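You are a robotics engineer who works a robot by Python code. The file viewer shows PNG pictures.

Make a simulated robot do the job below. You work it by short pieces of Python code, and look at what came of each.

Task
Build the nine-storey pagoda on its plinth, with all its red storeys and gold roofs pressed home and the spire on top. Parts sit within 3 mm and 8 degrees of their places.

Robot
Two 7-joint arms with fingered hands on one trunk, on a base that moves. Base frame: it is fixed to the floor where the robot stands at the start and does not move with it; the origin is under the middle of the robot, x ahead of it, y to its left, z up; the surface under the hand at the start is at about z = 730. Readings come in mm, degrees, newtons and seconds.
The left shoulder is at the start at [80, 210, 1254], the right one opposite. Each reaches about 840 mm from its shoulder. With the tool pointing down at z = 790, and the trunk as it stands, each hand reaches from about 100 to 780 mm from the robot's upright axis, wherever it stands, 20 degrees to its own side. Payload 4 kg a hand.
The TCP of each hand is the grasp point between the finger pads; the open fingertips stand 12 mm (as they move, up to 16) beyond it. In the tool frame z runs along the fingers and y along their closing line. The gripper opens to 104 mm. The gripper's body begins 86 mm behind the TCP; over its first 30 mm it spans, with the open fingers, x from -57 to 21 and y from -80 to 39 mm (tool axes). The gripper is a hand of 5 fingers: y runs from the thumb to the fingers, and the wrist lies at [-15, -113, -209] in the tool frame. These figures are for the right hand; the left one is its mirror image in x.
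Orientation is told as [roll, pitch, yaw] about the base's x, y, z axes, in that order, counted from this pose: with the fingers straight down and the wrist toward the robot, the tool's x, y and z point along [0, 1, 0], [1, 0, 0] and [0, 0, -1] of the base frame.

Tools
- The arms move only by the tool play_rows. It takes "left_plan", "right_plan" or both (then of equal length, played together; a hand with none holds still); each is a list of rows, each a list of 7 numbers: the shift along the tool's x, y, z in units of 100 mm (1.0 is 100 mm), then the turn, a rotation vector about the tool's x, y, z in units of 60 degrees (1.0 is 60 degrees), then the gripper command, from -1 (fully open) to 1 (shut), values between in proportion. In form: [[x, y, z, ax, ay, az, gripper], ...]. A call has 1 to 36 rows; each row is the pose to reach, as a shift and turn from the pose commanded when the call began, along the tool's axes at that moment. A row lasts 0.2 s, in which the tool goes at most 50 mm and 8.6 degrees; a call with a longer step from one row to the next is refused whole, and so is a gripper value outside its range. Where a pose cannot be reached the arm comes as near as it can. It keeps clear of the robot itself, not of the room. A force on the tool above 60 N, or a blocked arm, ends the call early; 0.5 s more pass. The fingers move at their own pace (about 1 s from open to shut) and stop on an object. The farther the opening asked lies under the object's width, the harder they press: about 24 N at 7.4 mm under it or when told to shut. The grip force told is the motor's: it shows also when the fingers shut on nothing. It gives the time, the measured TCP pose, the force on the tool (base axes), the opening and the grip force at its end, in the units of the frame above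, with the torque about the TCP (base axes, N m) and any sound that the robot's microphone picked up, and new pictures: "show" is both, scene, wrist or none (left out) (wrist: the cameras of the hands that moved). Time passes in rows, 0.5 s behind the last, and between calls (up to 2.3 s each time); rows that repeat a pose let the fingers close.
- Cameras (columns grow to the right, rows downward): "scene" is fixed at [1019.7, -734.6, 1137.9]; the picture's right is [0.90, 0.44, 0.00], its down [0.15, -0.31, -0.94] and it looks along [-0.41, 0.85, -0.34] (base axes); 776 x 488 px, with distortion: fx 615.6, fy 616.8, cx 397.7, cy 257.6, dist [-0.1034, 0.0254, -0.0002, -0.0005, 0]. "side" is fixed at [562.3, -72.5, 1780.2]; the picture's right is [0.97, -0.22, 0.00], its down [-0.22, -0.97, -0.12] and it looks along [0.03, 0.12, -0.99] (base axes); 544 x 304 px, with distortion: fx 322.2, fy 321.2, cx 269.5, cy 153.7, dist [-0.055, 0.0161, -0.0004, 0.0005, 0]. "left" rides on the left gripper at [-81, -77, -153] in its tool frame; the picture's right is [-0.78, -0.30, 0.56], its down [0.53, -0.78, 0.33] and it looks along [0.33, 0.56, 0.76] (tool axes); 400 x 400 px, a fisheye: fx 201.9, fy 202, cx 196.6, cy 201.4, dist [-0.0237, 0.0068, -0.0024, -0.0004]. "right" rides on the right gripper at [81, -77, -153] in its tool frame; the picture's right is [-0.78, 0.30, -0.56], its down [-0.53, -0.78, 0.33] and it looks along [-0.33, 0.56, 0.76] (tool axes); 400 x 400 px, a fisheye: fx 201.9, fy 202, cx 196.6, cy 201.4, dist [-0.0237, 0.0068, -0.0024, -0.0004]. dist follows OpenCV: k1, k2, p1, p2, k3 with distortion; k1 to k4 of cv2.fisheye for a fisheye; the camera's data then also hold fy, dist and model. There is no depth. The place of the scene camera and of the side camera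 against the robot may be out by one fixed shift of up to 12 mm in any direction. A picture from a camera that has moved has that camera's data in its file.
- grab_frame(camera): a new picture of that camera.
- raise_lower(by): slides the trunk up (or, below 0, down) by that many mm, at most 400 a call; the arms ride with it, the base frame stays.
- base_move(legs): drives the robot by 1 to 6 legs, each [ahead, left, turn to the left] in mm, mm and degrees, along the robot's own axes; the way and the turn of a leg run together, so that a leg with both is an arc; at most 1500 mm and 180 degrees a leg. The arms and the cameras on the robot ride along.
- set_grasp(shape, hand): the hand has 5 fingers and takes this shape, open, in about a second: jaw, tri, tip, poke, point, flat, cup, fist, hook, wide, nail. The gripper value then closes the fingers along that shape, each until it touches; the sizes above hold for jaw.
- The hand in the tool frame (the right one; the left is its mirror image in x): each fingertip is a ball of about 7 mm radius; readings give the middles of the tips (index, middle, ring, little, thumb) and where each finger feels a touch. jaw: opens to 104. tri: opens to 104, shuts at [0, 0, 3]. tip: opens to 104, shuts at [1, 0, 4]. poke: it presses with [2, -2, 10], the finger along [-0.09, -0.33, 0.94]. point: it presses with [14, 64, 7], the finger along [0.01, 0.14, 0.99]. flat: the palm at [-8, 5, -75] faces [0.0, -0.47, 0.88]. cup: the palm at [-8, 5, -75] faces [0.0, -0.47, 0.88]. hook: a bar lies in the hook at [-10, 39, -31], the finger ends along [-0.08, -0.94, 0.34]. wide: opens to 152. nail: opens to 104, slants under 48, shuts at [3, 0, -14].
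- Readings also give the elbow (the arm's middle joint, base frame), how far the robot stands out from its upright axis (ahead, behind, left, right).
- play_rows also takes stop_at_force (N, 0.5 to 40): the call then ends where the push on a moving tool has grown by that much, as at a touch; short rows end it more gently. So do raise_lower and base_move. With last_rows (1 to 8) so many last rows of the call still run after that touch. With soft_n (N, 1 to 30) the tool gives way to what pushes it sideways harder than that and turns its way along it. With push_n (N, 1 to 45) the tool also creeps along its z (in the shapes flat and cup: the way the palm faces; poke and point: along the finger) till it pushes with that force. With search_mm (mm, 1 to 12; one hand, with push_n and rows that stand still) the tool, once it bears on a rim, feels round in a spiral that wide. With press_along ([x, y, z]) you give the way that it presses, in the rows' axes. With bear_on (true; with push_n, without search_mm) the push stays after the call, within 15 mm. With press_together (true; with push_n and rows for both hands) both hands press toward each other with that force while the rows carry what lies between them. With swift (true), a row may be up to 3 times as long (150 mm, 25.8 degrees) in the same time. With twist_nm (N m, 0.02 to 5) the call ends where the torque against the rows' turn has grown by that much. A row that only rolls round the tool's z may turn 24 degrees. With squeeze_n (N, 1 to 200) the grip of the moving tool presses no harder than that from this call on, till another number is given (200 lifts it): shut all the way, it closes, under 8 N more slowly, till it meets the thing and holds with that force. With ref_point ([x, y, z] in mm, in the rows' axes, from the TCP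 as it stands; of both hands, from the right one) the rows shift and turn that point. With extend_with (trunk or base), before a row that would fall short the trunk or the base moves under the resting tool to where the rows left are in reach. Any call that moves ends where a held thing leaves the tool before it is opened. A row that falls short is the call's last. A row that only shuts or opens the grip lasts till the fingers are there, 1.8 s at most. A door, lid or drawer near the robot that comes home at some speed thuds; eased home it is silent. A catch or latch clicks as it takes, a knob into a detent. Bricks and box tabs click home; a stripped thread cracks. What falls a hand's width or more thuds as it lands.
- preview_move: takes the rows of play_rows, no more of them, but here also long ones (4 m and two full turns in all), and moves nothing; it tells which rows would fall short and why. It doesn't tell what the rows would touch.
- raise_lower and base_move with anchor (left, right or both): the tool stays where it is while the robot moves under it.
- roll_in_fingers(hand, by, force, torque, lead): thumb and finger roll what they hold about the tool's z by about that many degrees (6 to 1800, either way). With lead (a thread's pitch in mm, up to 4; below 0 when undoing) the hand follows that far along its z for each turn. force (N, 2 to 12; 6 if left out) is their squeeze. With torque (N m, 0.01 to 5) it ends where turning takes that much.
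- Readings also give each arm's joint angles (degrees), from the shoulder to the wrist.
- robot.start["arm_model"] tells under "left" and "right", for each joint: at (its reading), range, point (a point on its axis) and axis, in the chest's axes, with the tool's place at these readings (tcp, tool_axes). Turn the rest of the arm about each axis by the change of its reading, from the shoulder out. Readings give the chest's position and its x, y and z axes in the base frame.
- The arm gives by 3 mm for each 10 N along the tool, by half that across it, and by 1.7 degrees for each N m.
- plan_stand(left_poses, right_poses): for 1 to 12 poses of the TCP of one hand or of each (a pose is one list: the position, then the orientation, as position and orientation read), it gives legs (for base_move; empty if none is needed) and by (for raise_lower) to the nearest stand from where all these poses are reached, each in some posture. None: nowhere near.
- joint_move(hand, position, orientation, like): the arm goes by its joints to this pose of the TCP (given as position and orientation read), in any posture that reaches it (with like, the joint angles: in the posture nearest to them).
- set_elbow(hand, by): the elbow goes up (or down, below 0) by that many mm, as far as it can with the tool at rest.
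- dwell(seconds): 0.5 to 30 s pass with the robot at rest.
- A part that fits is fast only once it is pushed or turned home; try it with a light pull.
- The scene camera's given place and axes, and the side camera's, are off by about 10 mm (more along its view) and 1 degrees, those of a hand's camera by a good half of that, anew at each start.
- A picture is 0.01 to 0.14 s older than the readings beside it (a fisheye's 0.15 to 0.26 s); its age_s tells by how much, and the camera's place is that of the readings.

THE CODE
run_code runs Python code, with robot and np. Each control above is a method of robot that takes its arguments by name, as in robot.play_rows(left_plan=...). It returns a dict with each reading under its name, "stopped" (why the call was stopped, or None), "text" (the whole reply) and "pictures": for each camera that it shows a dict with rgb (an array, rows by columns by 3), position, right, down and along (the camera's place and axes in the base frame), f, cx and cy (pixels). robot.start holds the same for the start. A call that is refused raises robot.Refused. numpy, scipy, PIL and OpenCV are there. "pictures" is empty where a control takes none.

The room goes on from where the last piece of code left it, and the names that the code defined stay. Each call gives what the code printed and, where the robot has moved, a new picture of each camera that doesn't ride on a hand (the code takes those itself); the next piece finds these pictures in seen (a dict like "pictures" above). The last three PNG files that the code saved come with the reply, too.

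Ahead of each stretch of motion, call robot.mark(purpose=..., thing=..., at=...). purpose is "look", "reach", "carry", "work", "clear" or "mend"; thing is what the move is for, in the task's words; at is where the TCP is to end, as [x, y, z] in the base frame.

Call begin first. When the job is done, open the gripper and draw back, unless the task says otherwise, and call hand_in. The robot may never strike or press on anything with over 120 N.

Request:
begin()

```text
The code runs in /workdir/runs/start0.
time: 0.0
left_position: [438.5, 292.5, 1041.1]
left_orientation: [0.0, 0.1, 0.0]
left_wrist_force: [0.1, -0.5, -0.2]
left_torque: [0.02, 0.0, -0.02]
left_grip_width: 103.7
left_gripper_force: 0.0
left_shape: jaw
left_fingertips: [[-5.5, 57.3, 3.3], [11.4, 59.5, 4.0], [28.5, 59.9, 0.2], [42.7, 57.2, -18.9], [0.1, -59.6, 2.5]]
left_joint angles: [19.2, 28.9, 3.2, 121.0, 12.9, -114.4, -13.3]
left_elbow: [199.2, 249.2, 981.1]
right_position: [528.4, -197.1, 1048.3]
right_orientation: [0.0, 0.0, 0.0]
right_wrist_force: [-0.7, 0.7, -0.4]
right_torque: [-0.01, 0.02, -0.04]
right_grip_width: 103.6
right_gripper_force: 0.1
right_shape: jaw
right_fingertips: [[6.7, 58.1, 2.8], [-10.8, 59.3, 5.0], [-27.9, 58.6, 0.5], [-43.0, 57.8, -19.2], [-0.4, -59.2, 2.0]]
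right_joint angles: [5.8, 38.5, -6.8, 105.3, 3.8, -106.3, 3.3]
right_elbow: [248.3, -230.4, 1005.9]
trunk travel left (down, up): [-629.0, 211.0]
robot x, y, heading: [0.2, 2.0, -0.1]
stands out: [605.0, 270.0, 355.0, 281.0]
chest position: [3.1, -0.3, 1253.7]
chest axes: [[1.0, 0.0, -0.0025], [0.0, 1.0, -0.0002], [0.0025, 0.0002, 1.0]]
at 0 s; pictures: scene, side
```

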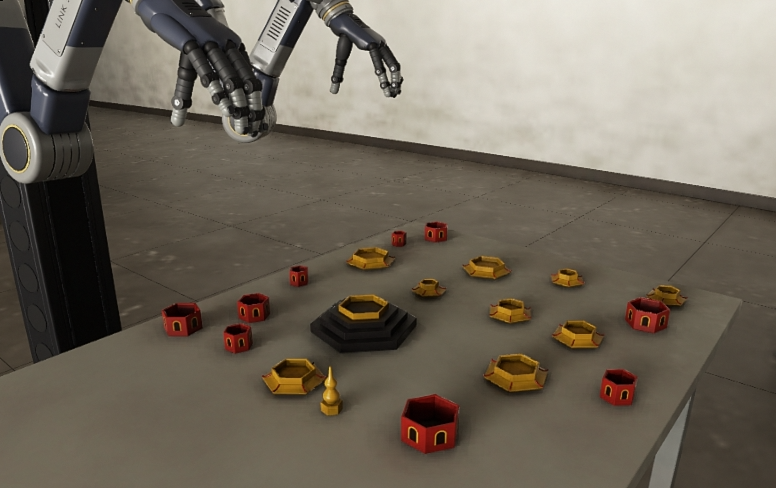

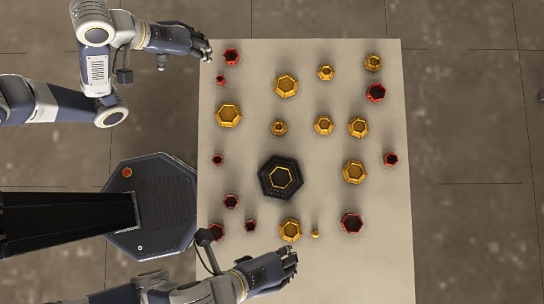

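```python
import cv2, json
from PIL import Image
print(robot.start.keys())
P=robot.start['pictures']
for k,v in P.items():
    print(k,{a:(b if a!='rgb' else b.shape) for a,b in v.items()})
print(json.dumps(robot.start['arm_model'],default=str))
def save(name,rgb,s=1,crop=None):
    im=rgb
    if crop: im=im[crop[1]:crop[3],crop[0]:crop[2]]
    if s!=1: im=cv2.resize(im,None,fx=s,fy=s,interpolation=cv2.INTER_CUBIC)
    Image.fromarray(im).save(name)
save('scene0.png',P['scene']['rgb'],3,(140,200,720,470))
save('side0.png',P['side']['rgb'],5,(190,30,420,260))
L=robot.grab_frame(camera='left');R=robot.grab_frame(camera='right')
print(L.keys())
lp=L['pictures']['left'];rp=R['pictures']['right']
print({a:(b if a!='rgb' else b.shape) for a,b in rp.items()})
save('hands0.png',np.hstack([lp['rgb'],rp['rgb']]),2)
```

```text
dict_keys(['stopped', 'text', 'time', 'left_position', 'left_orientation', 'left_wrist_force', 'left_torque', 'left_grip_width', 'left_gripper_force', 'left_shape', 'left_fingertips', 'left_joint angles', 'left_elbow', 'right_position', 'right_orientation', 'right_wrist_force', 'right_torque', 'right_grip_width', 'right_gripper_force', 'right_shape', 'right_fingertips', 'right_joint angles', 'right_elbow', 'trunk travel left (down, up)', 'robot x, y, heading', 'stands out', 'chest position', 'chest axes', 'pictures', 'arm_model'])
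scene {'position': array([1019.7, -734.6, 1137.9]), 'right': array([0.8996, 0.4367, 0.    ]), 'down': array([ 0.1483, -0.3055, -0.9406]), 'along': array([-0.4108,  0.8461, -0.3396]), 'f': 615.6, 'cx': 397.7, 'cy': 257.6, 'fy': 616.8, 'dist': array([-0.1034,  0.0254, -0.0002, -0.0005,  0.    ]), 'model': 'radial', 'age_s': 0.063, 'rgb': (488, 776, 3)}
right {'position': array([ 452. , -116.5, 1203.4]), 'right': array([ 0.2968, -0.7752,  0.5578]), 'down': array([-0.7768, -0.5357, -0.3311]), 'along': array([ 0.5555, -0.335 , -0.7611]), 'f': 201.9, 'cx': 196.6, 'cy': 201.4, 'fy': 202.0, 'dist': array([-0.0237,  0.0068, -0.0024, -0.0004]), 'model': 'fisheye', 'age_s': 0.208, 'rgb': (400, 400, 3)}
left {'position': array([ 362. ,  212. , 1191.4]), 'right': array([-0.2971, -0.7766, -0.5555]), 'down': array([-0.7772,  0.5346, -0.3319]), 'along': array([ 0.5548,  0.3331, -0.7624]), 'f': 201.9, 'cx': 196.6, 'cy': 201.4, 'fy': 202.0, 'dist': array([-0.0237,  0.0068, -0.0024, -0.0004]), 'model': 'fisheye', 'age_s': 0.207, 'rgb': (400, 400, 3)}
side {'position': array([ 562.3,  -72.5, 1780.2]), 'right': array([ 0.9744, -0.2247,  0.    ]), 'down': array([-0.223 , -0.9673, -0.1212]), 'along': array([ 0.0272,  0.1181, -0.9926]), 'f': 322.2, 'cx': 269.5, 'cy': 153.7, 'fy': 321.2, 'dist': array([-0.055 ,  0.0161, -0.0004,  0.0005,  0.    ]), 'model': 'radial', 'age_s': 0.1, 'rgb': (304, 544, 3)}
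{"left": {"at": [19.16, 28.88, 3.18, 121.0, 12.94, -114.44, -13.29], "range": [[-107.0, 107.0], [-66.0, 124.0], [-147.0, 147.0], [2.0, 147.0], [-164.0, 164.0], [-115.0, 115.0], [-172.0, 172.0]], "point": [[76.7, 209.7, 70.3], [76.9, 209.7, 0.3], [118.2, 224.0, -78.4], [198.3, 250.5, -271.7], [225.8, 264.4, -178.6], [318.7, 307.1, -2.0], [361.0, 307.1, -57.8]], "axis": [[-0.0025, -0.0002, 1.0], [0.3283, -0.9446, 0.0006], [-0.4583, -0.1587, 0.8745], [0.3736, -0.9272, 0.0275], [-0.4552, -0.2091, -0.8655], [0.183, -0.9733, 0.1388], [-0.6049, -0.0002, 0.7963]], "slides": [false, false, false, false, false, false, false], "tcp": [433.0, 292.1, -210.8], "tool_axes": [[0.0, 1.0, 0.0002], [1.0, 0.0, 0.0039], [0.0039, 0.0002, -1.0]]}, "right": {"at": [5.83, 38.46, -6.81, 105.28, 3.84, -106.35, 3.25], "range": [[-107.0, 107.0], [-66.0, 124.0], [-147.0, 147.0], [2.0, 147.0], [-164.0, 164.0], [-115.0, 115.0], [-172.0, 172.0]], "point": [[76.7, -210.3, 70.2], [76.9, -210.3, 0.2], [132.8, -216.0, -70.1], [247.4, -230.0, -246.6], [288.2, -223.8, -157.6], [409.1, -212.8, 6.3], [451.5, -212.7, -49.4]], "axis": [[0.0025, 0.0002, -1.0], [-0.1017, -0.9948, -0.0005], [0.6207, -0.063, -0.7815], [-0.0088, -0.9973, 0.0735], [0.5927, 0.054, 0.8036], [0.0452, -0.9984, 0.0337], [0.6048, 0.0005, -0.7963]], "slides": [false, false, false, false, false, false, false], "tcp": [523.4, -197.6, -202.5], "tool_axes": [[-0.0001, 1.0, 0.0006], [1.0, 0.0001, 0.0038], [0.0038, 0.0006, -1.0]]}}
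dict_keys(['stopped', 'text', 'taken', 'pictures'])
{'position': array([ 452. , -116.5, 1203.4]), 'right': array([ 0.2968, -0.7752,  0.5578]), 'down': array([-0.7768, -0.5357, -0.3311]), 'along': array([ 0.5555, -0.335 , -0.7611]), 'f': 201.9, 'cx': 196.6, 'cy': 201.4, 'fy': 202.0, 'dist': array([-0.0237,  0.0068, -0.0024, -0.0004]), 'model': 'fisheye', 'age_s': 0.208, 'rgb': (400, 400, 3)}
at 0 s; pictures: scene0.png, side0.png, hands0.png
```

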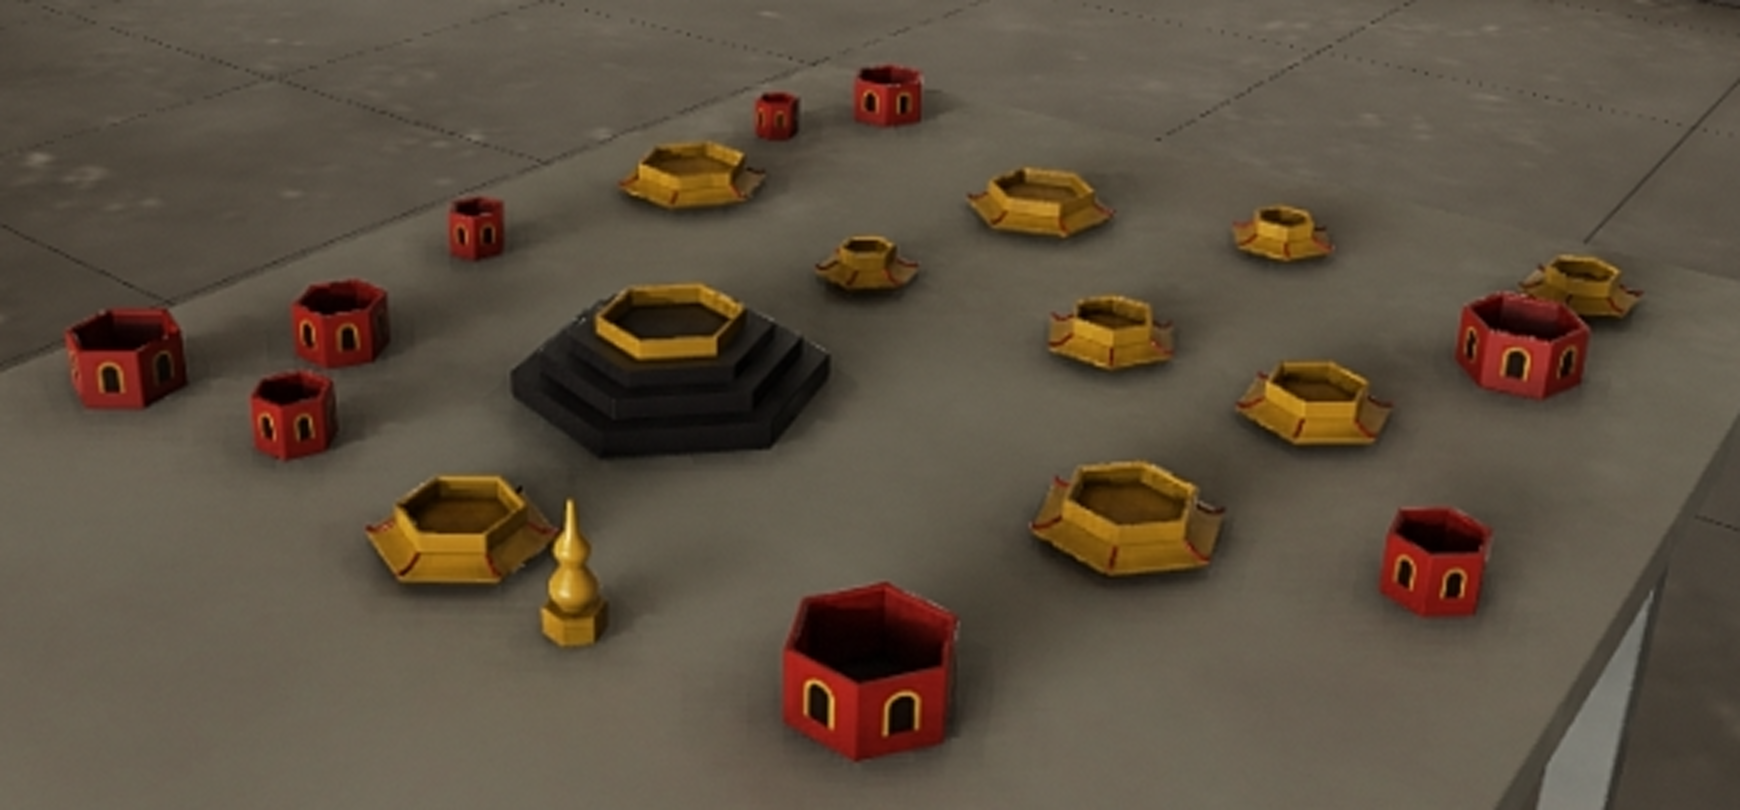

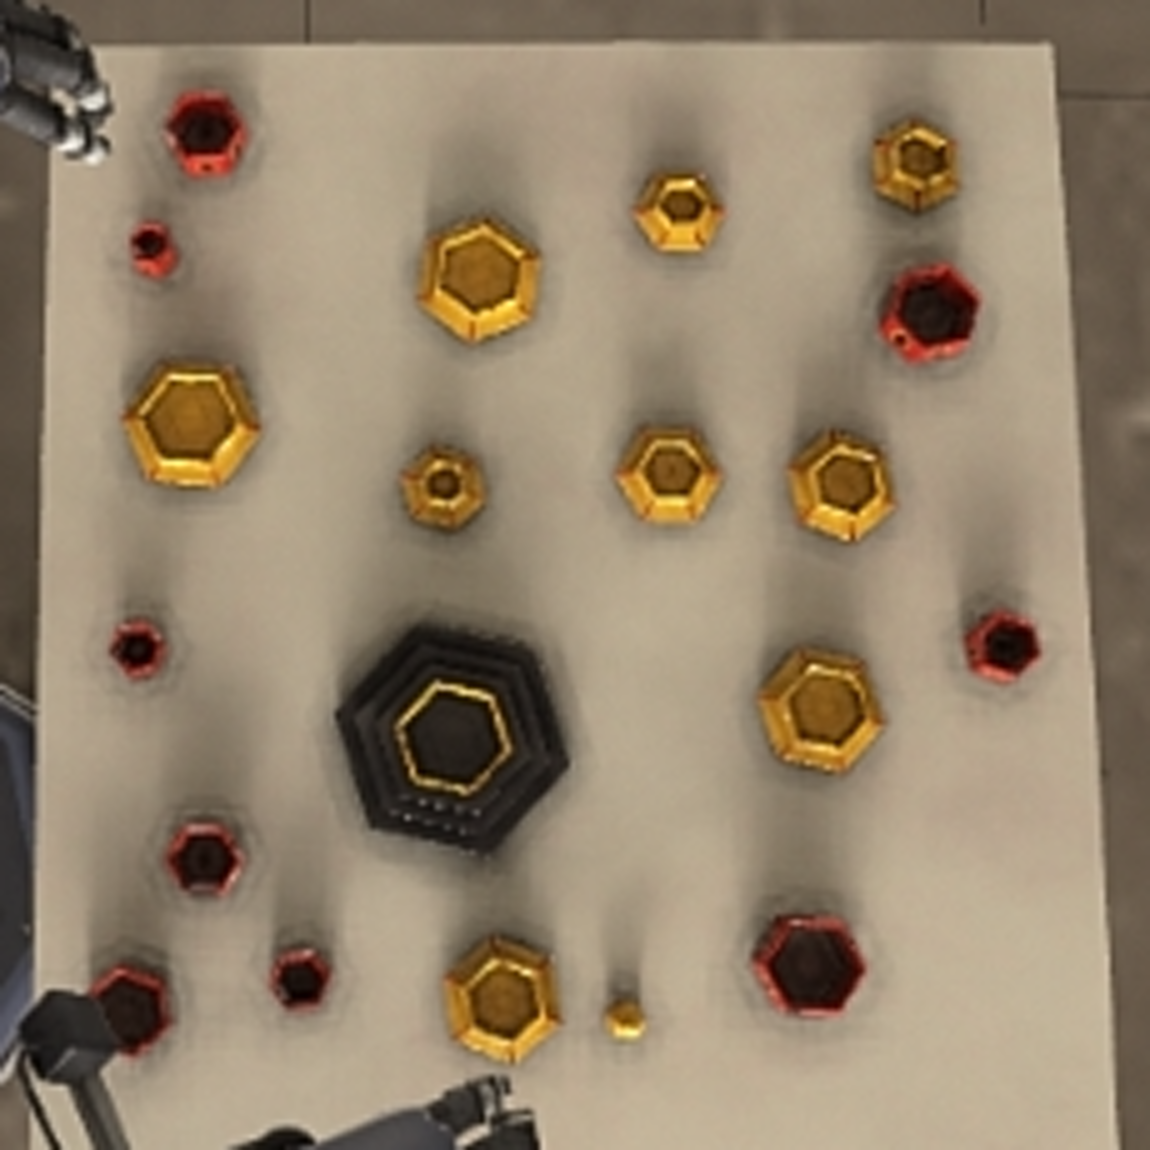

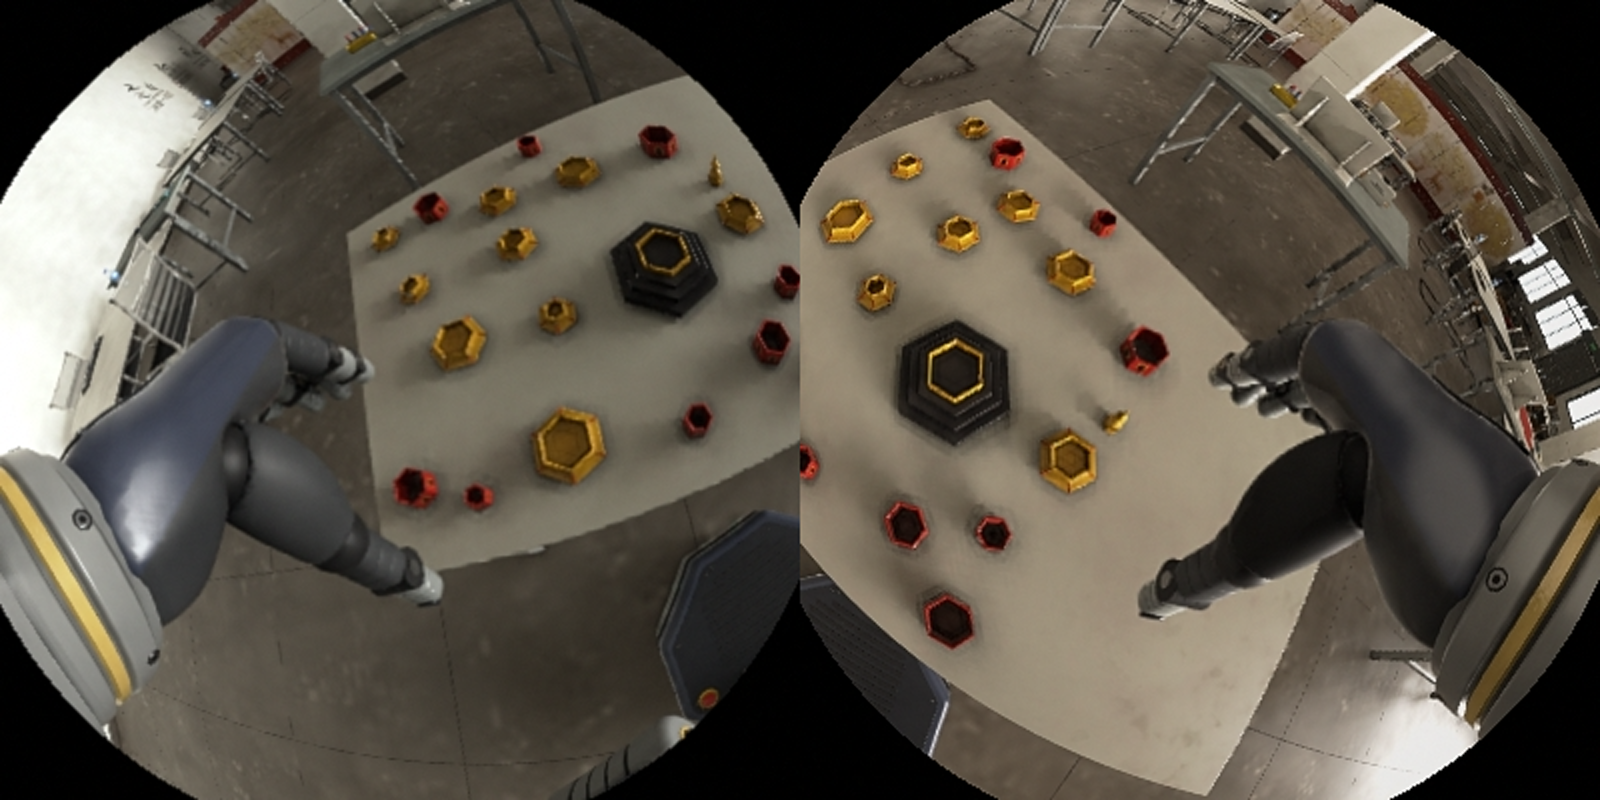

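```python
import time
def grab(cam,n=8):
    acc=None
    for i in range(n):
        p=robot.grab_frame(camera=cam)['pictures'][cam]
        acc=p['rgb'].astype(np.float32) if acc is None else acc+p['rgb']
    p=dict(p);p['f32']=acc/n;p['rgb']=np.clip(acc/n+0.5,0,255).astype(np.uint8)
    return p
t=time.time()
V0={c:grab(c,12) for c in ['scene','side','left','right']}
print(time.time()-t)
def gam(im,g=0.7): return (255*(im/255.)**g).astype(np.uint8)
def tile(rgb,cs,w,h,s,cols,g=0.75):
    ts=[]
    for (x,y) in cs:
        x=int(x);y=int(y)
        pad=cv2.copyMakeBorder(rgb,h,h,w,w,cv2.BORDER_CONSTANT)
        t=pad[y+h-h//2:y+h+h//2,x+w-w//2:x+w+w//2]
        ts.append(cv2.resize(gam(t,g),None,fx=s,fy=s,interpolation=cv2.INTER_CUBIC))
    while len(ts)%cols: ts.append(np.zeros_like(ts[0]))
    return np.vstack([np.hstack(ts[i:i+cols]) for i in range(0,len(ts),cols)])
Image.fromarray(tile(V0['scene']['rgb'],[(430,422),(516,372),(305,385),(363,322)],120,80,7,2)).save('a.png')
Image.fromarray(tile(V0['scene']['rgb'],[(618,386),(578,333),(655,305),(510,310),(429,287),(485,267)],80,60,7,3)).save('b.png')
print(robot.grab_frame(camera='scene')['text'])
```

```text
36.18163776397705
taken
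at 0 s; pictures: a.png, b.png
```

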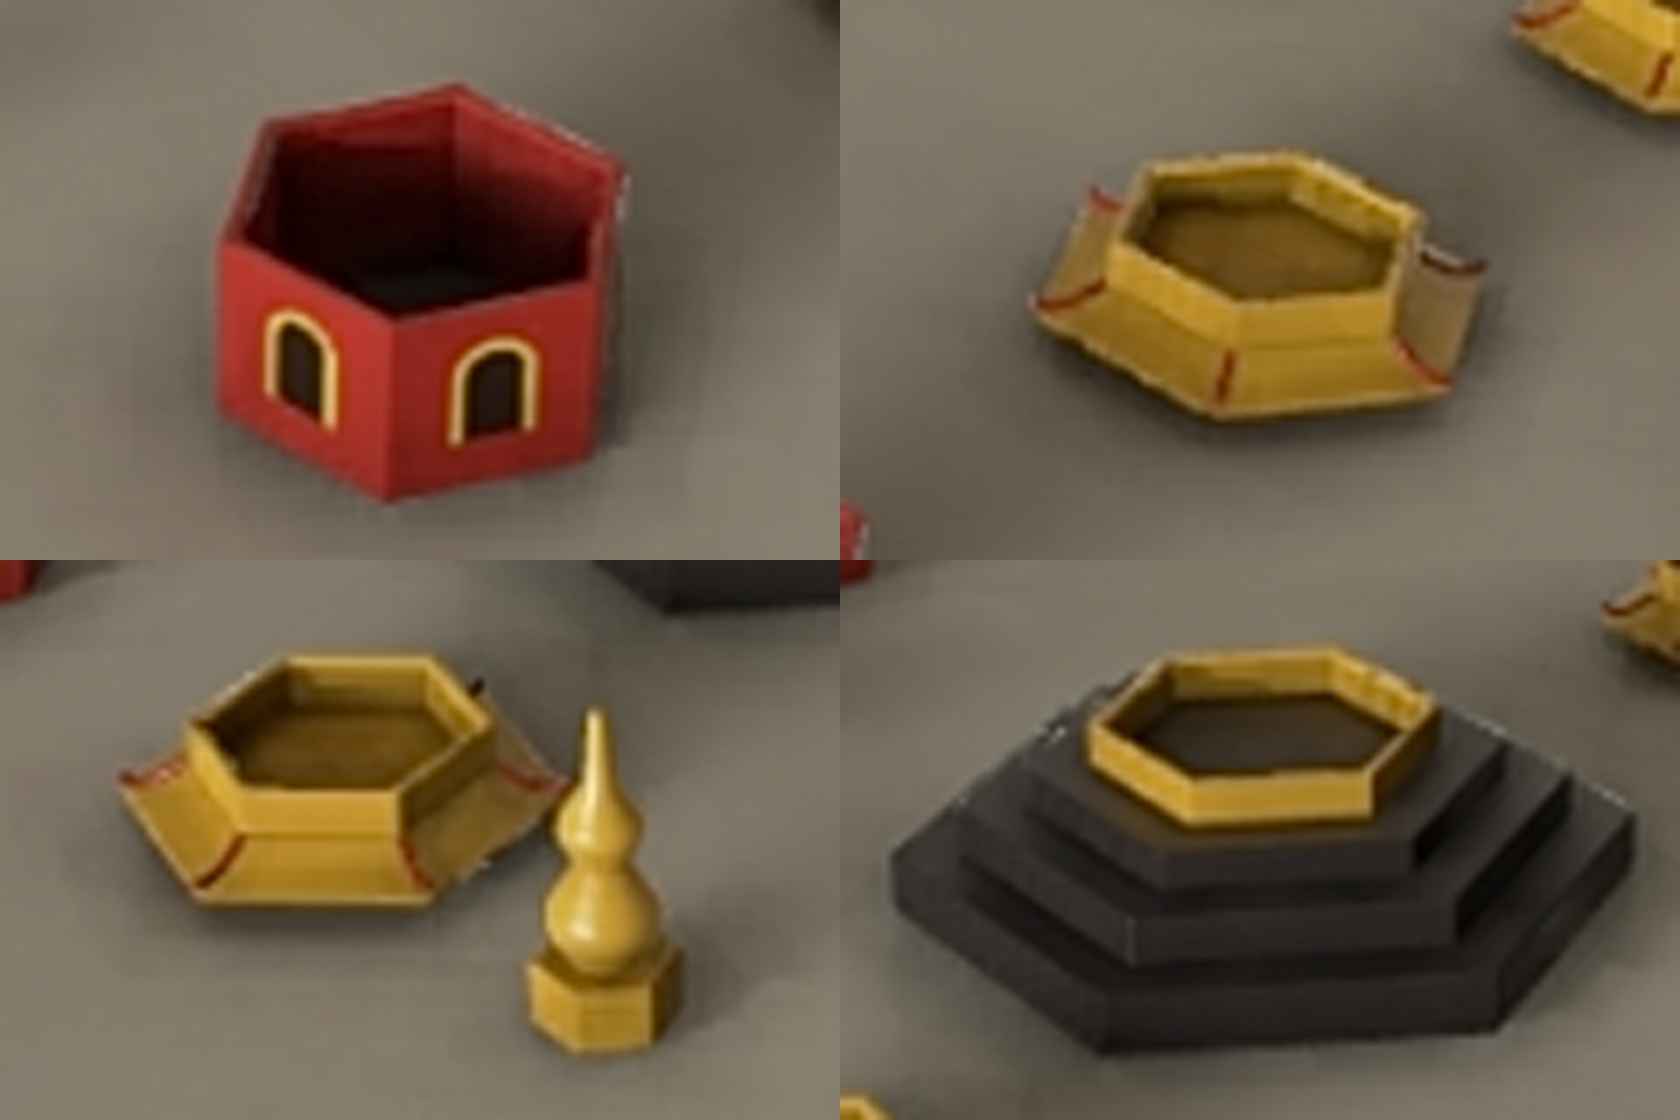

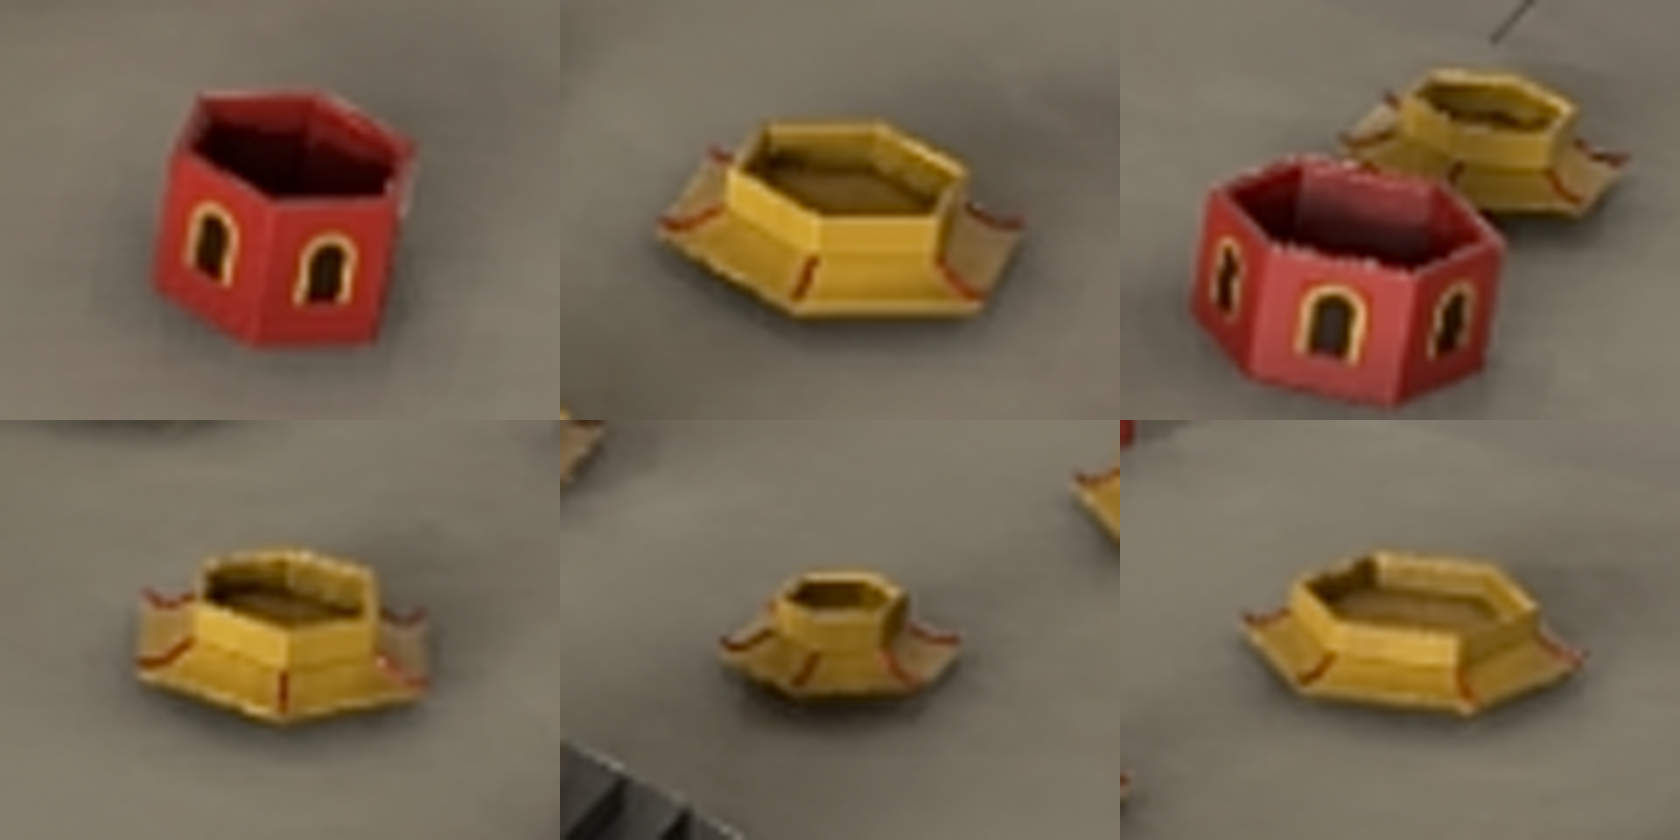

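```python
import os, scipy
from scipy.optimize import least_squares
from scipy.spatial.transform import Rotation as Rot
print(os.cpu_count(), cv2.__version__, scipy.__version__)
try:
    import numba; print('numba')
except Exception as e: print(e)
def camRT(p,d=None):
    Rm=np.array([p['right'],p['down'],p['along']],float)
    u,_,vt=np.linalg.svd(Rm);Rm=u@vt
    t=np.array(p['position'],float)
    if d is not None:   # correction in the camera's own axes: shift mm, rotvec deg
        t=t+Rm.T@np.asarray(d[:3]); Rm=Rot.from_rotvec(np.radians(d[3:6])).as_matrix().T@Rm
    return Rm,t
def projc(p,Xc):
    Xc=np.atleast_2d(Xc);k=p['dist']
    if p['model']=='fisheye':
        r=np.hypot(Xc[:,0],Xc[:,1])+1e-12;th=np.arctan2(r,Xc[:,2])
        td=th*(1+k[0]*th**2+k[1]*th**4+k[2]*th**6+k[3]*th**8)
        x=Xc[:,0]/r*td;y=Xc[:,1]/r*td
    else:
        a=Xc[:,0]/Xc[:,2];b=Xc[:,1]/Xc[:,2];r2=a*a+b*b
        f=1+k[0]*r2+k[1]*r2**2+k[4]*r2**3
        x=a*f+2*k[2]*a*b+k[3]*(r2+2*a*a);y=b*f+k[2]*(r2+2*b*b)+2*k[3]*a*b
    return np.stack([p['f']*x+p['cx'],p['fy']*y+p['cy']],1)
def proj(p,X,d=None):
    Rm,t=camRT(p,d);return projc(p,(np.atleast_2d(X)-t)@Rm.T)
def rayc(p,uv):
    uv=np.atleast_2d(np.asarray(uv,float));k=p['dist']
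    x=(uv[:,0]-p['cx'])/p['f'];y=(uv[:,1]-p['cy'])/p['fy']
    if p['model']=='fisheye':
        td=np.hypot(x,y)+1e-12;th=td.copy()
        for i in range(15): th=td/(1+k[0]*th**2+k[1]*th**4+k[2]*th**6+k[3]*th**8)
        return np.stack([x/td*np.sin(th),y/td*np.sin(th),np.cos(th)],1)
    a,b=x.copy(),y.copy()
    for i in range(15):
        r2=a*a+b*b;f=1+k[0]*r2+k[1]*r2**2+k[4]*r2**3
        a,b=(x-2*k[2]*a*b-k[3]*(r2+2*a*a))/f,(y-k[2]*(r2+2*b*b)-2*k[3]*a*b)/f
    v=np.stack([a,b,np.ones_like(a)],1);return v/np.linalg.norm(v,axis=1)[:,None]
def onz(p,uv,z,d=None):
    Rm,t=camRT(p,d);v=rayc(p,uv)@Rm
    return t+v*((z-t[2])/v[:,2])[:,None]
# centres of the top openings
sd=lambda x,y:((x+.5)/5-.5+190,(y+.5)/5-.5+30)
sc=lambda x,y:((x+.5)/3-.5+140,(y+.5)/3-.5+200)
lf=lambda x,y:((x+.5)/2-.5,(y+.5)/2-.5)
rt=lambda x,y:((x-800+.5)/2-.5,(y+.5)/2-.5)
obs={
'P':dict(side=sd(453,738),scene=sc(671,311),left=lf(663,251),right=rt(956,370)),
'S1':dict(side=sd(811,967),scene=sc(872,632),left=lf(659,134),right=rt(1148,347)),
'S2':dict(side=sd(935,307),scene=sc(1524,320),left=lf(429,202),right=rt(1009,147)),
'S3':dict(side=sd(127,1010),scene=sc(124,331),right=rt(950,624)),
'S4':dict(side=sd(205,128),scene=sc(888,77),left=lf(410,488)),
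'S5':dict(side=sd(203,859),scene=sc(340,297),left=lf(773,336),right=rt(905,525)),
'S6':dict(side=sd(1007,645),scene=sc(1442,529),left=lf(527,141),right=rt(1105,216)),
'S7':dict(side=sd(299,979),scene=sc(292,387),right=rt(994,534)),
'S8':dict(side=sd(135,649),scene=sc(476,207),left=lf(699,416),right=rt(802,462)),
'S9':dict(side=sd(149,244),scene=sc(776,100),left=lf(476,496)),
'R1':dict(side=sd(190,420),scene=sc(692,160),left=lf(568,444)),
'R2':dict(side=sd(824,709),scene=sc(1133,489),left=lf(578,167),right=rt(1073,268)),
'R3':dict(side=sd(480,274),scene=sc(1041,185),left=lf(457,340),right=rt(847,216)),
'R4':dict(side=sd(503,999),scene=sc(461,505),left=lf(741,209),right=rt(1069,459)),
'R5':dict(side=sd(845,482),scene=sc(1318,381),left=lf(497,196),right=rt(1019,202)),
'R6':dict(side=sd(671,471),scene=sc(1114,311),left=lf(517,239),right=rt(958,229)),
'R7':dict(side=sd(921,158),scene=sc(1585,268),left=lf(383,234),right=rt(973,123)),
'R8':dict(side=sd(681,204),scene=sc(1284,216),left=lf(412,285),right=rt(906,161)),
'R9':dict(side=sd(443,483),scene=sc(867,246),left=lf(557,309),right=rt(876,286)),
'T':dict(scene=sc(570,499),left=lf(717,155),right=rt(1128,412)),
}
names=list(obs);cams=['scene','side','left','right']
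x0=np.concatenate([np.zeros(24)]+[onz(V0['scene'],obs[n]['scene'],765)[0] for n in names])
def res(x):
    r=[]
    for i,n in enumerate(names):
        for c,uv in obs[n].items():
            j=cams.index(c);r+=list((proj(V0[c],x[24+3*i:27+3*i],x[6*j:6*j+6])[0]-uv)/0.5)
    r+=list(x[:24]/np.array([10,10,14,.7,.7,.7]*2+[3.5,3.5,4.5,.4,.4,.4]*2))
    return np.array(r)
s=least_squares(res,x0,loss='soft_l1');np.set_printoptions(precision=2,suppress=True,linewidth=160)
print(s.x[:24].reshape(4,6),np.sqrt(np.mean(s.fun**2)))
D={c:s.x[6*j:6*j+6].copy() for j,c in enumerate(cams)}
C0={n:s.x[24+3*i:27+3*i].copy() for i,n in enumerate(names)}
for n in names: print(n,C0[n])
```

```text
2 4.12.0 1.16.1
No module named 'numba'
[[-0.32 -7.43 -0.4  -0.54  0.   -0.75]
 [ 8.54 -5.95 -8.48  0.35  0.13 -0.29]
 [ 1.1   0.58 -4.69 -0.13  0.28  0.21]
 [-1.32 -0.52  4.29 -0.03 -0.    0.21]] 0.6457072133954714
P [620.03 -23.21 771.69]
S1 [ 808.04 -213.79  763.2 ]
S2 [996.37 183.38 762.54]
S3 [ 381.35 -145.61  758.96]
S4 [548.26 418.32 757.37]
S5 [449.3  -62.72 759.  ]
S6 [984.53 -42.67 760.52]
S7 [ 491.2  -150.54  757.23]
S8 [434.65  77.84 756.29]
S9 [496.71 344.65 753.86]
R1 [497.23 221.96 749.25]
R2 [859.43 -56.8  753.63]
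R3 [708.14 276.29 751.73]
R4 [ 613.49 -190.84  750.12]
R5 [910.83  84.93 752.35]
R6 [799.99 117.34 752.29]
R7 [1020.12  292.07  753.34]
R8 [851.86 294.42 752.39]
R9 [652.78 140.51 752.08]
T [ 687.05 -221.68  789.17]
at 0 s; pictures: none, as the robot has not moved
```

```python
src=r'''
import numpy as np, cv2
from scipy.spatial.transform import Rotation as Rot
C30=np.cos(np.pi/6)
ANG=np.radians(30+60*np.arange(6)); HX=np.stack([np.cos(ANG),np.sin(ANG)],1)/C30
NA=np.radians(60*np.arange(6)+60)   # normal of the face between vertex i and i+1
def ring(a,z): return np.column_stack([HX*a,np.full(6,z)])
def band(a0,z0,a1,z1):
    r0=ring(a0,z0);r1=ring(a1,z1)
    return [np.array([r0[i],r0[(i+1)%6],r1[(i+1)%6],r1[i]]) for i in range(6)]
def arch(a,i,w,z0,z1):
    n=np.array([np.cos(NA[i]),np.sin(NA[i]),0]);t=np.array([-n[1],n[0],0])
    pts=[(-w,z0),(w,z0)]+[(w*np.cos(q),z1+w*np.sin(q)) for q in np.linspace(0,np.pi,6)]
    return np.array([n*a+t*u+[0,0,z] for u,z in pts])
# a mesh is a list of (label, polygon) in drawing order; polygons wind anticlockwise seen from outside
def m_storey(s):
    a,h,t=s['a'],s['h'],s['t'];c=s.get('c',1.2);F=[]
    F.append((1,ring(a-t,0)))
    F+=[(2+i,q) for i,q in enumerate(band(a-t,h-c*s.get('cr',1.5),a-t,0))]
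    F+=[(8+i,q) for i,q in enumerate(band(a-t+c,h,a-t,h-c*s.get('cr',1.5)))]
    F+=[(14+i,q) for i,q in enumerate(band(a,0,a,h))]
    for i in range(6):
        F.append((20+i,arch(a,i,s['w']+s['wf'],s['w0'],s['w1'])))
        F.append((26+i,arch(a,i,s['w'],s['w0'],s['w1'])))
    F+=[(32+i,q) for i,q in enumerate(band(a,h,a-t+c,h))]
    return F
def collar(a,t,z0,zf,z1,c,l):
    F=[(l,ring(a-t,zf))]
    F+=[(l+1+i,q) for i,q in enumerate(band(a-t,z1-1.5*c,a-t,zf))]
    F+=[(l+7+i,q) for i,q in enumerate(band(a-t+c,z1,a-t,z1-1.5*c))]
    F+=[(l+13+i,q) for i,q in enumerate(band(a,z0,a,z1))]
    F+=[(l+19+i,q) for i,q in enumerate(band(a,z1,a-t+c,z1))]
    return F
def m_roof(s):
    a=s['a'];e=a+s['de'];ze=s['ze'];zc=s['zc'];zt=s['zt'];F=[]
    z1=ze+s['fa'];am=(a+e)/2;zm=(z1+zc)/2-s['sag']
    F+=[(1+i,q) for i,q in enumerate(band(e,ze,e,z1))]
    F+=[(7+i,q) for i,q in enumerate(band(e,z1,am,zm))]
    F+=[(13+i,q) for i,q in enumerate(band(am,zm,a,zc))]
    pr=[(e,z1+s['up']),((e+am)/2,(z1+zm)/2+.2),(am,zm+.4),(a+1,zc-.8)]
    for i in range(6):
        F.append((19+i,('line',np.array([[HX[i,0]*u,HX[i,1]*u,z] for u,z in pr]),1.5)))
    return F+collar(a,s['t'],zc,s['zf'],zt,s.get('c',1.2),25)
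def m_plinth(s):
    F=[];z=0;l=1
    for k in range(3):
        a=s['a%d'%k];z1=s['z%d'%k]
        F+=[(l+i,q) for i,q in enumerate(band(a,z,a,z1))];F.append((l+6,ring(a,z1)));l+=7;z=z1
    return F+collar(s['a'],s['t'],z,z,s['zt'],s.get('c',1.2),l)
def m_spire(s):
    a=s['a'];h=s['h']
    F=[(1+i,q) for i,q in enumerate(band(a,0,a,h))]+[(7,ring(a,h))]
    F.append((8,('ball',np.array([[0,0,s['z1']]]),s['r1'])))
    F.append((9,('ball',np.array([[0,0,s['z2']]]),s['r2'])))
    F.append((10,('cone',np.array([[0,0,s['z2']+s['r2']*.6],[0,0,s['z3']]]),(s['r3'],1.0))))
    return F
MESH=dict(S=m_storey,R=m_roof,P=m_plinth,T=m_spire)
SS=6
def polys(p,projc,Rco,tco,F):
    out=[];pts=[];idx=[]
    for l,q in F:
        if isinstance(q,tuple):
            X=q[1]@Rco.T+tco
            if q[0]=='line':
                d=np.gradient(X,axis=0);n=np.cross(d,X);n*=q[2]/2/np.linalg.norm(n,axis=1)[:,None]
                Y=np.vstack([X+n,(X-n)[::-1]])
            elif q[0]=='cone':
                n=np.cross(X[1]-X[0],X[0]);n/=np.linalg.norm(n)
                Y=np.array([X[0]+n*q[2][0],X[1]+n*q[2][1],X[1]-n*q[2][1],X[0]-n*q[2][0]])
            else:
                u=np.cross(X[0],[0,1,0.01]);u/=np.linalg.norm(u);v=np.cross(X[0],u);v/=np.linalg.norm(v)
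                an=np.linspace(0,2*np.pi,20,endpoint=False)[:,None];Y=X[0]+q[2]*(np.cos(an)*u+np.sin(an)*v)
        else:
            Y=q@Rco.T+tco
            e1=Y[2]-Y[0];e2=Y[-1]-Y[1];y=Y[0]
            if (e1[1]*e2[2]-e1[2]*e2[1])*y[0]+(e1[2]*e2[0]-e1[0]*e2[2])*y[1]+(e1[0]*e2[1]-e1[1]*e2[0])*y[2]>0: continue
            if p['model']=='fisheye' and len(Y)<=6:
                Z=np.concatenate([Y[1:],Y[:1]]);Y=np.stack([Y,(2*Y+Z)/3,(Y+2*Z)/3],1).reshape(-1,3)
        idx.append((l,len(Y)));pts.append(Y)
    uv=projc(p,np.vstack(pts));k=0
    for l,n in idx: out.append((l,uv[k:k+n]));k+=n
    return out
def labels(PL,roi):
    x0,y0,x1,y1=roi;im=np.zeros(((y1-y0)*SS,(x1-x0)*SS),np.uint8)
    for l,uv in PL:
        q=np.round(((uv-[x0-.5,y0-.5])*SS-.5)*16).astype(np.int32)
        cv2.fillPoly(im,[q],int(l),8,4)
    return im
def hp(A,s0,s1=2.0):
    B=cv2.GaussianBlur(A,(0,0),s0) if s0>0 else A
    return B-cv2.GaussianBlur(B,(0,0),s1)
def cover(im,nl):
    H,W=im.shape[0]//SS,im.shape[1]//SS
    ix=((np.arange(H*SS)//SS)[:,None]*W+(np.arange(W*SS)//SS)[None,:])*nl+im
    return (np.bincount(ix.ravel(),minlength=H*W*nl).reshape(H,W,nl)/SS**2).astype(np.float32)
def paint(im,col):
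    lut=np.zeros((256,1,3),np.float32);lut[:len(col),0]=col
    c=cv2.LUT(cv2.merge([im,im,im]),lut)
    return cv2.resize(c,(im.shape[1]//SS,im.shape[0]//SS),interpolation=cv2.INTER_AREA)
class Block:
    """one part in one picture"""
    def __init__(s,p,projc,meshf,Rco,tco,shape,mask=None,psf=0.55,margin=5,pre=0,keep=None,rs=12.):
        s.p=p;s.projc=projc;s.meshf=meshf;s.psf=psf;s.pre=pre;s.rs=rs
        uv=np.vstack([u for l,u in polys(p,projc,Rco,tco,meshf(shape))]);H,W=p['rgb'].shape[:2]
        s.roi=(max(0,int(uv[:,0].min())-margin),max(0,int(uv[:,1].min())-margin),min(W,int(uv[:,0].max())+margin+2),min(H,int(uv[:,1].max())+margin+2))
        x0,y0,x1,y1=s.roi;s.ok=x1-x0>8 and y1-y0>8
        if not s.ok: return
        I=p['f32'] if 'f32' in p else p['rgb'].astype(np.float32)
        s.I=np.ascontiguousarray(I[y0:y1,x0:x1],np.float32);s.s1=2.0+pre
        s.y=hp(s.I,pre,s.s1).reshape(-1,3);s.sig=float(np.hypot(psf,pre))
        s.m=np.ones(len(s.y),np.float32) if mask is None else mask[y0:y1,x0:x1].astype(np.float32).ravel()
    def lab(s,Rco,tco,shape): return labels(polys(s.p,s.projc,Rco,tco,s.meshf(shape)),s.roi)
    def solve(s,Rco,tco,shape,it=2):
        im=s.lab(Rco,tco,shape);nl=int(im.max())+1
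        cv=cover(im,max(nl,2));A=hp(cv,s.sig,s.s1).reshape(len(s.y),-1)
        tot=cv.reshape(len(s.y),-1);mean=(tot*s.m[:,None]).T@s.I.reshape(-1,3)/((tot*s.m[:,None]).sum(0)[:,None]+1e-6)
        if nl>1: mean[(tot*s.m[:,None]).sum(0)<1e-3]=mean[0]
        w=s.m.copy();lam=0.02
        for i in range(it):
            Aw=A*w[:,None];G=Aw.T@A+lam*np.eye(A.shape[1]);col=np.linalg.solve(G,Aw.T@s.y+lam*mean)
            r=s.y-A@col;e=(r**2).sum(1)/s.rs**2;w=s.m/(1+e)
        s.A=A;s.w=w;s.r=r;s.im=im
        s.col=np.vstack([col,np.tile(col[0],(256-len(col),1))]).astype(np.float32)
        s.cost=float((s.m*np.log1p(e)).sum());s.cost0=float((s.m*np.log1p((s.y**2).sum(1)/s.rs**2)).sum())
        return s.cost
    def syn(s,Rco,tco,shape): return hp(paint(s.lab(Rco,tco,shape),s.col),s.sig,s.s1).reshape(-1,3)
    def quad(s,Rco,tco,shape,keys,dofs=range(6)):
        """information on [shift in part axes (mm), turn in part axes (deg), shape keys]"""
        s.solve(Rco,tco,shape);mm=0.3*np.linalg.norm(tco)/s.p['f'];J=[]
        for k in range(6):
            if k not in dofs: J.append(np.zeros_like(s.y));continue
            if k<3: d=Rco[:,k]*mm;J.append((s.syn(Rco,tco+d,shape)-s.syn(Rco,tco-d,shape))/(2*mm))
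            else:
                an=mm/max(shape['a'],12)*1.0;v=np.zeros(3);v[k-3]=an;Q=Rot.from_rotvec(v).as_matrix()
                J.append((s.syn(Rco@Q,tco,shape)-s.syn(Rco@Q.T,tco,shape))/(2*np.degrees(an)))
        for k in keys:
            J.append((s.syn(Rco,tco,{**shape,k:shape[k]+mm})-s.syn(Rco,tco,{**shape,k:shape[k]-mm}))/(2*mm))
        J=np.stack(J,2);N=len(s.y);Aw=s.A*s.w[:,None]
        G=Aw.T@s.A+0.02*np.eye(s.A.shape[1]);Jf=J.reshape(N,-1)
        Jf=Jf-s.A@np.linalg.solve(G,Aw.T@Jf);J=Jf.reshape(N*3,-1).astype(float)
        w3=np.repeat(s.w,3);H=(J*w3[:,None]).T@J;g=(J*w3[:,None]).T@s.r.ravel()
        k=1/(s.rs*2.5)**2
        return H*k,g*k
    def show(s,z=6):
        big=cv2.resize(np.clip(255*(np.clip(s.I,0,255)/255)**.75,0,255).astype(np.uint8),None,fx=SS,fy=SS,interpolation=cv2.INTER_CUBIC)
        e=(s.im!=np.roll(s.im,1,0))|(s.im!=np.roll(s.im,1,1))
        o=big.copy();o[e]=(0.4*o[e]+0.6*np.array([0,255,255])).astype(np.uint8)
        m=cv2.resize(s.m.reshape(s.I.shape[:2]),None,fx=SS,fy=SS,interpolation=cv2.INTER_NEAREST)<.5
        o[m]=(o[m]*0.6+np.array([0,0,70])).astype(np.uint8)
        return o
def mosaic(ims,W=1700):
    rows=[];cur=[];w=0
    for im in ims:
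        if w+im.shape[1]>W and cur: rows.append(cur);cur=[];w=0
        cur.append(im);w+=im.shape[1]
    rows.append(cur);out=[]
    W=max(sum(i.shape[1] for i in r) for r in rows)
    for r in rows:
        h=max(i.shape[0] for i in r);im=np.hstack([np.pad(i,((0,h-i.shape[0]),(0,0),(0,0))) for i in r])
        out.append(np.pad(im,((0,0),(0,W-im.shape[1]),(0,0))))
    return np.vstack(out)
'''
open('hexfit.py','w').write(src);exec(src)
def Rz(d): return Rot.from_euler('z',d,degrees=True).as_matrix()
def incam(p,d,Rw,tw):
    Rm,t=camRT(p,d);return Rm@Rw,Rm@(np.asarray(tw,float)-t)
# rough dimensions from the scene picture
p=V0['scene'];d=D['scene']
f7=lambda x,y,cx,cy:((x+.5)/7-.5+cx-60,(y+.5)/7-.5+cy-40)
top=onz(p,[f7(x,y,430,422) for x,y in[(220,237),(393,321),(600,287),(628,165),(457,83),(265,123)]],763.2,d);print(top,np.linalg.norm(top-top.mean(0),axis=1)*C30)
def zof(p,d,uv,xy):
    Rm,t=camRT(p,d);v=(rayc(p,uv)@Rm)[0];k=(np.array(xy[:2])-t[:2])@v[:2]/(v[:2]@v[:2]);return t[2]+k*v[2]
print('bottom z',zof(p,d,f7(388,503,430,422),top[1]),zof(p,d,f7(592,460,430,422),top[2]))
top=onz(p,[f7(x-840,y,516,372) for x,y in[(1110,240),(1238,305),(1395,292),(1422,217),(1300,152),(1145,162)]],753.6,d);print(top,np.linalg.norm(top-top.mean(0),axis=1)*C30)
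print('collar foot',zof(p,d,f7(1235-840,348,516,372),top[1]))
for z in(735,738,741):
  ev=onz(p,[f7(x-840,y,516,372) for x,y in[(1030,308),(1213,420),(1450,393)]],z,d);print(z,np.linalg.norm(ev[:,:2]-top.mean(0)[:2],axis=1)*C30)
top=onz(p,[f7(x-840,y-560,363,322) for x,y in[(1088,730),(1193,783),(1372,772),(1440,705),(1337,650),(1168,655)]],771.7,d);print(top,np.linalg.norm(top-top.mean(0),axis=1)*C30)
print('collar foot',zof(p,d,f7(1193-840,828-560,363,322),top[1]))
```

```text
[[ 784.08 -236.75  763.2 ]
 [ 815.97 -244.25  763.2 ]
 [ 840.14 -222.64  763.2 ]
 [ 832.39 -190.72  763.2 ]
 [ 799.5  -181.39  763.2 ]
 [ 776.94 -205.76  763.2 ]] [28.94 27.4  28.77 28.84 28.87 27.88]
bottom z 730.2491766396442 731.6527249651067
[[835.9  -76.56 753.6 ]
 [862.86 -87.81 753.6 ]
 [886.5  -71.21 753.6 ]
 [884.28 -43.27 753.6 ]
 [857.77 -29.82 753.6 ]
 [832.96 -46.5  753.6 ]] [25.75 24.9  25.16 25.12 25.52 25.91]
collar foot 744.9495934200406
735 [36.01 32.24 33.82]
738 [36.72 36.33 35.85]
741 [37.93 40.44 38.25]
[[591.79 -47.79 771.7 ]
 [623.37 -59.46 771.7 ]
 [652.63 -38.31 771.7 ]
 [650.07  -3.15 771.7 ]
 [617.75  11.75 771.7 ]
 [587.14  -7.4  771.7 ]] [32.23 30.76 30.47 31.4  31.1  32.26]
collar foot 761.7370170302024
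at 0 s; pictures: none, as the robot has not moved
```

```python
ZT=730.5
SH=dict(S=dict(h=32,t=2.5,w=3.2,wf=1.3,w0=8,w1=19),R=dict(de=11,ze=6.5,fa=1.5,zc=14.5,zt=23,sag=1.0,up=2.0,t=2.6,zf=14.5),
 P=dict(a0=66,z0=11,a1=54,z1=21,a2=42,z2=31.5,zt=41,t=2.6),T=dict(h=12,z1=21,r1=9,z2=35,r2=6.5,z3=58,r3=3.5))
a_init=dict(P=31.4,S1=28.3,S2=26,S3=24,S4=22,S5=20,S6=18,S7=16,S8=14,S9=12,R1=28,R2=25.4,R3=24,R4=22,R5=20,R6=18,R7=16,R8=14,R9=12,T=10)
OB={}
t0=time.time()
for n in names:
    k=n[0];xy=C0[n][:2];zt={'S':32,'R':23,'P':41,'T':58}[k]
    best=[]
    vs=[c for c in ['scene','side'] if c in obs[n]]
    pos={c:onz(V0[c],obs[n][c],ZT+zt,D[c])[0]-[0,0,zt] for c in vs}
    bl={c:Block(V0[c],projc,MESH[k],*incam(V0[c],D[c],np.eye(3),pos[c]),{**SH[k],'a':a_init[n]+3},pre=0.6) for c in vs}
    def ev(yaw,a): return sum(bl[c].solve(*incam(V0[c],D[c],Rz(yaw),pos[c]),{**SH[k],'a':a},it=1) for c in vs)
    yaw=min(range(0,60,4),key=lambda y:ev(y,a_init[n]))
    a=min(a_init[n]+np.arange(-3,3.1,1),key=lambda a:ev(yaw,a))
    yaw=min(range(0,60,3),key=lambda y:ev(y,a))
    OB[n]=dict(x=xy[0],y=xy[1],yaw=yaw,a=a);print(n,yaw,a)
print(time.time()-t0)
```

```text
P 6 31.4
S1 15 28.3
S2 30 25.0
S3 57 24.0
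S4 21 22.0
S5 15 20.0
S6 57 18.0
S7 24 16.0
S8 27 14.0
S9 3 13.0
R1 12 30.0
R2 6 25.4
R3 39 27.0
R4 57 23.0
R5 57 22.0
R6 15 19.0
R7 48 19.0
R8 21 16.0
R9 0 15.0
T 9 11.0
14.736632108688354
at 0 s; pictures: none, as the robot has not moved
```

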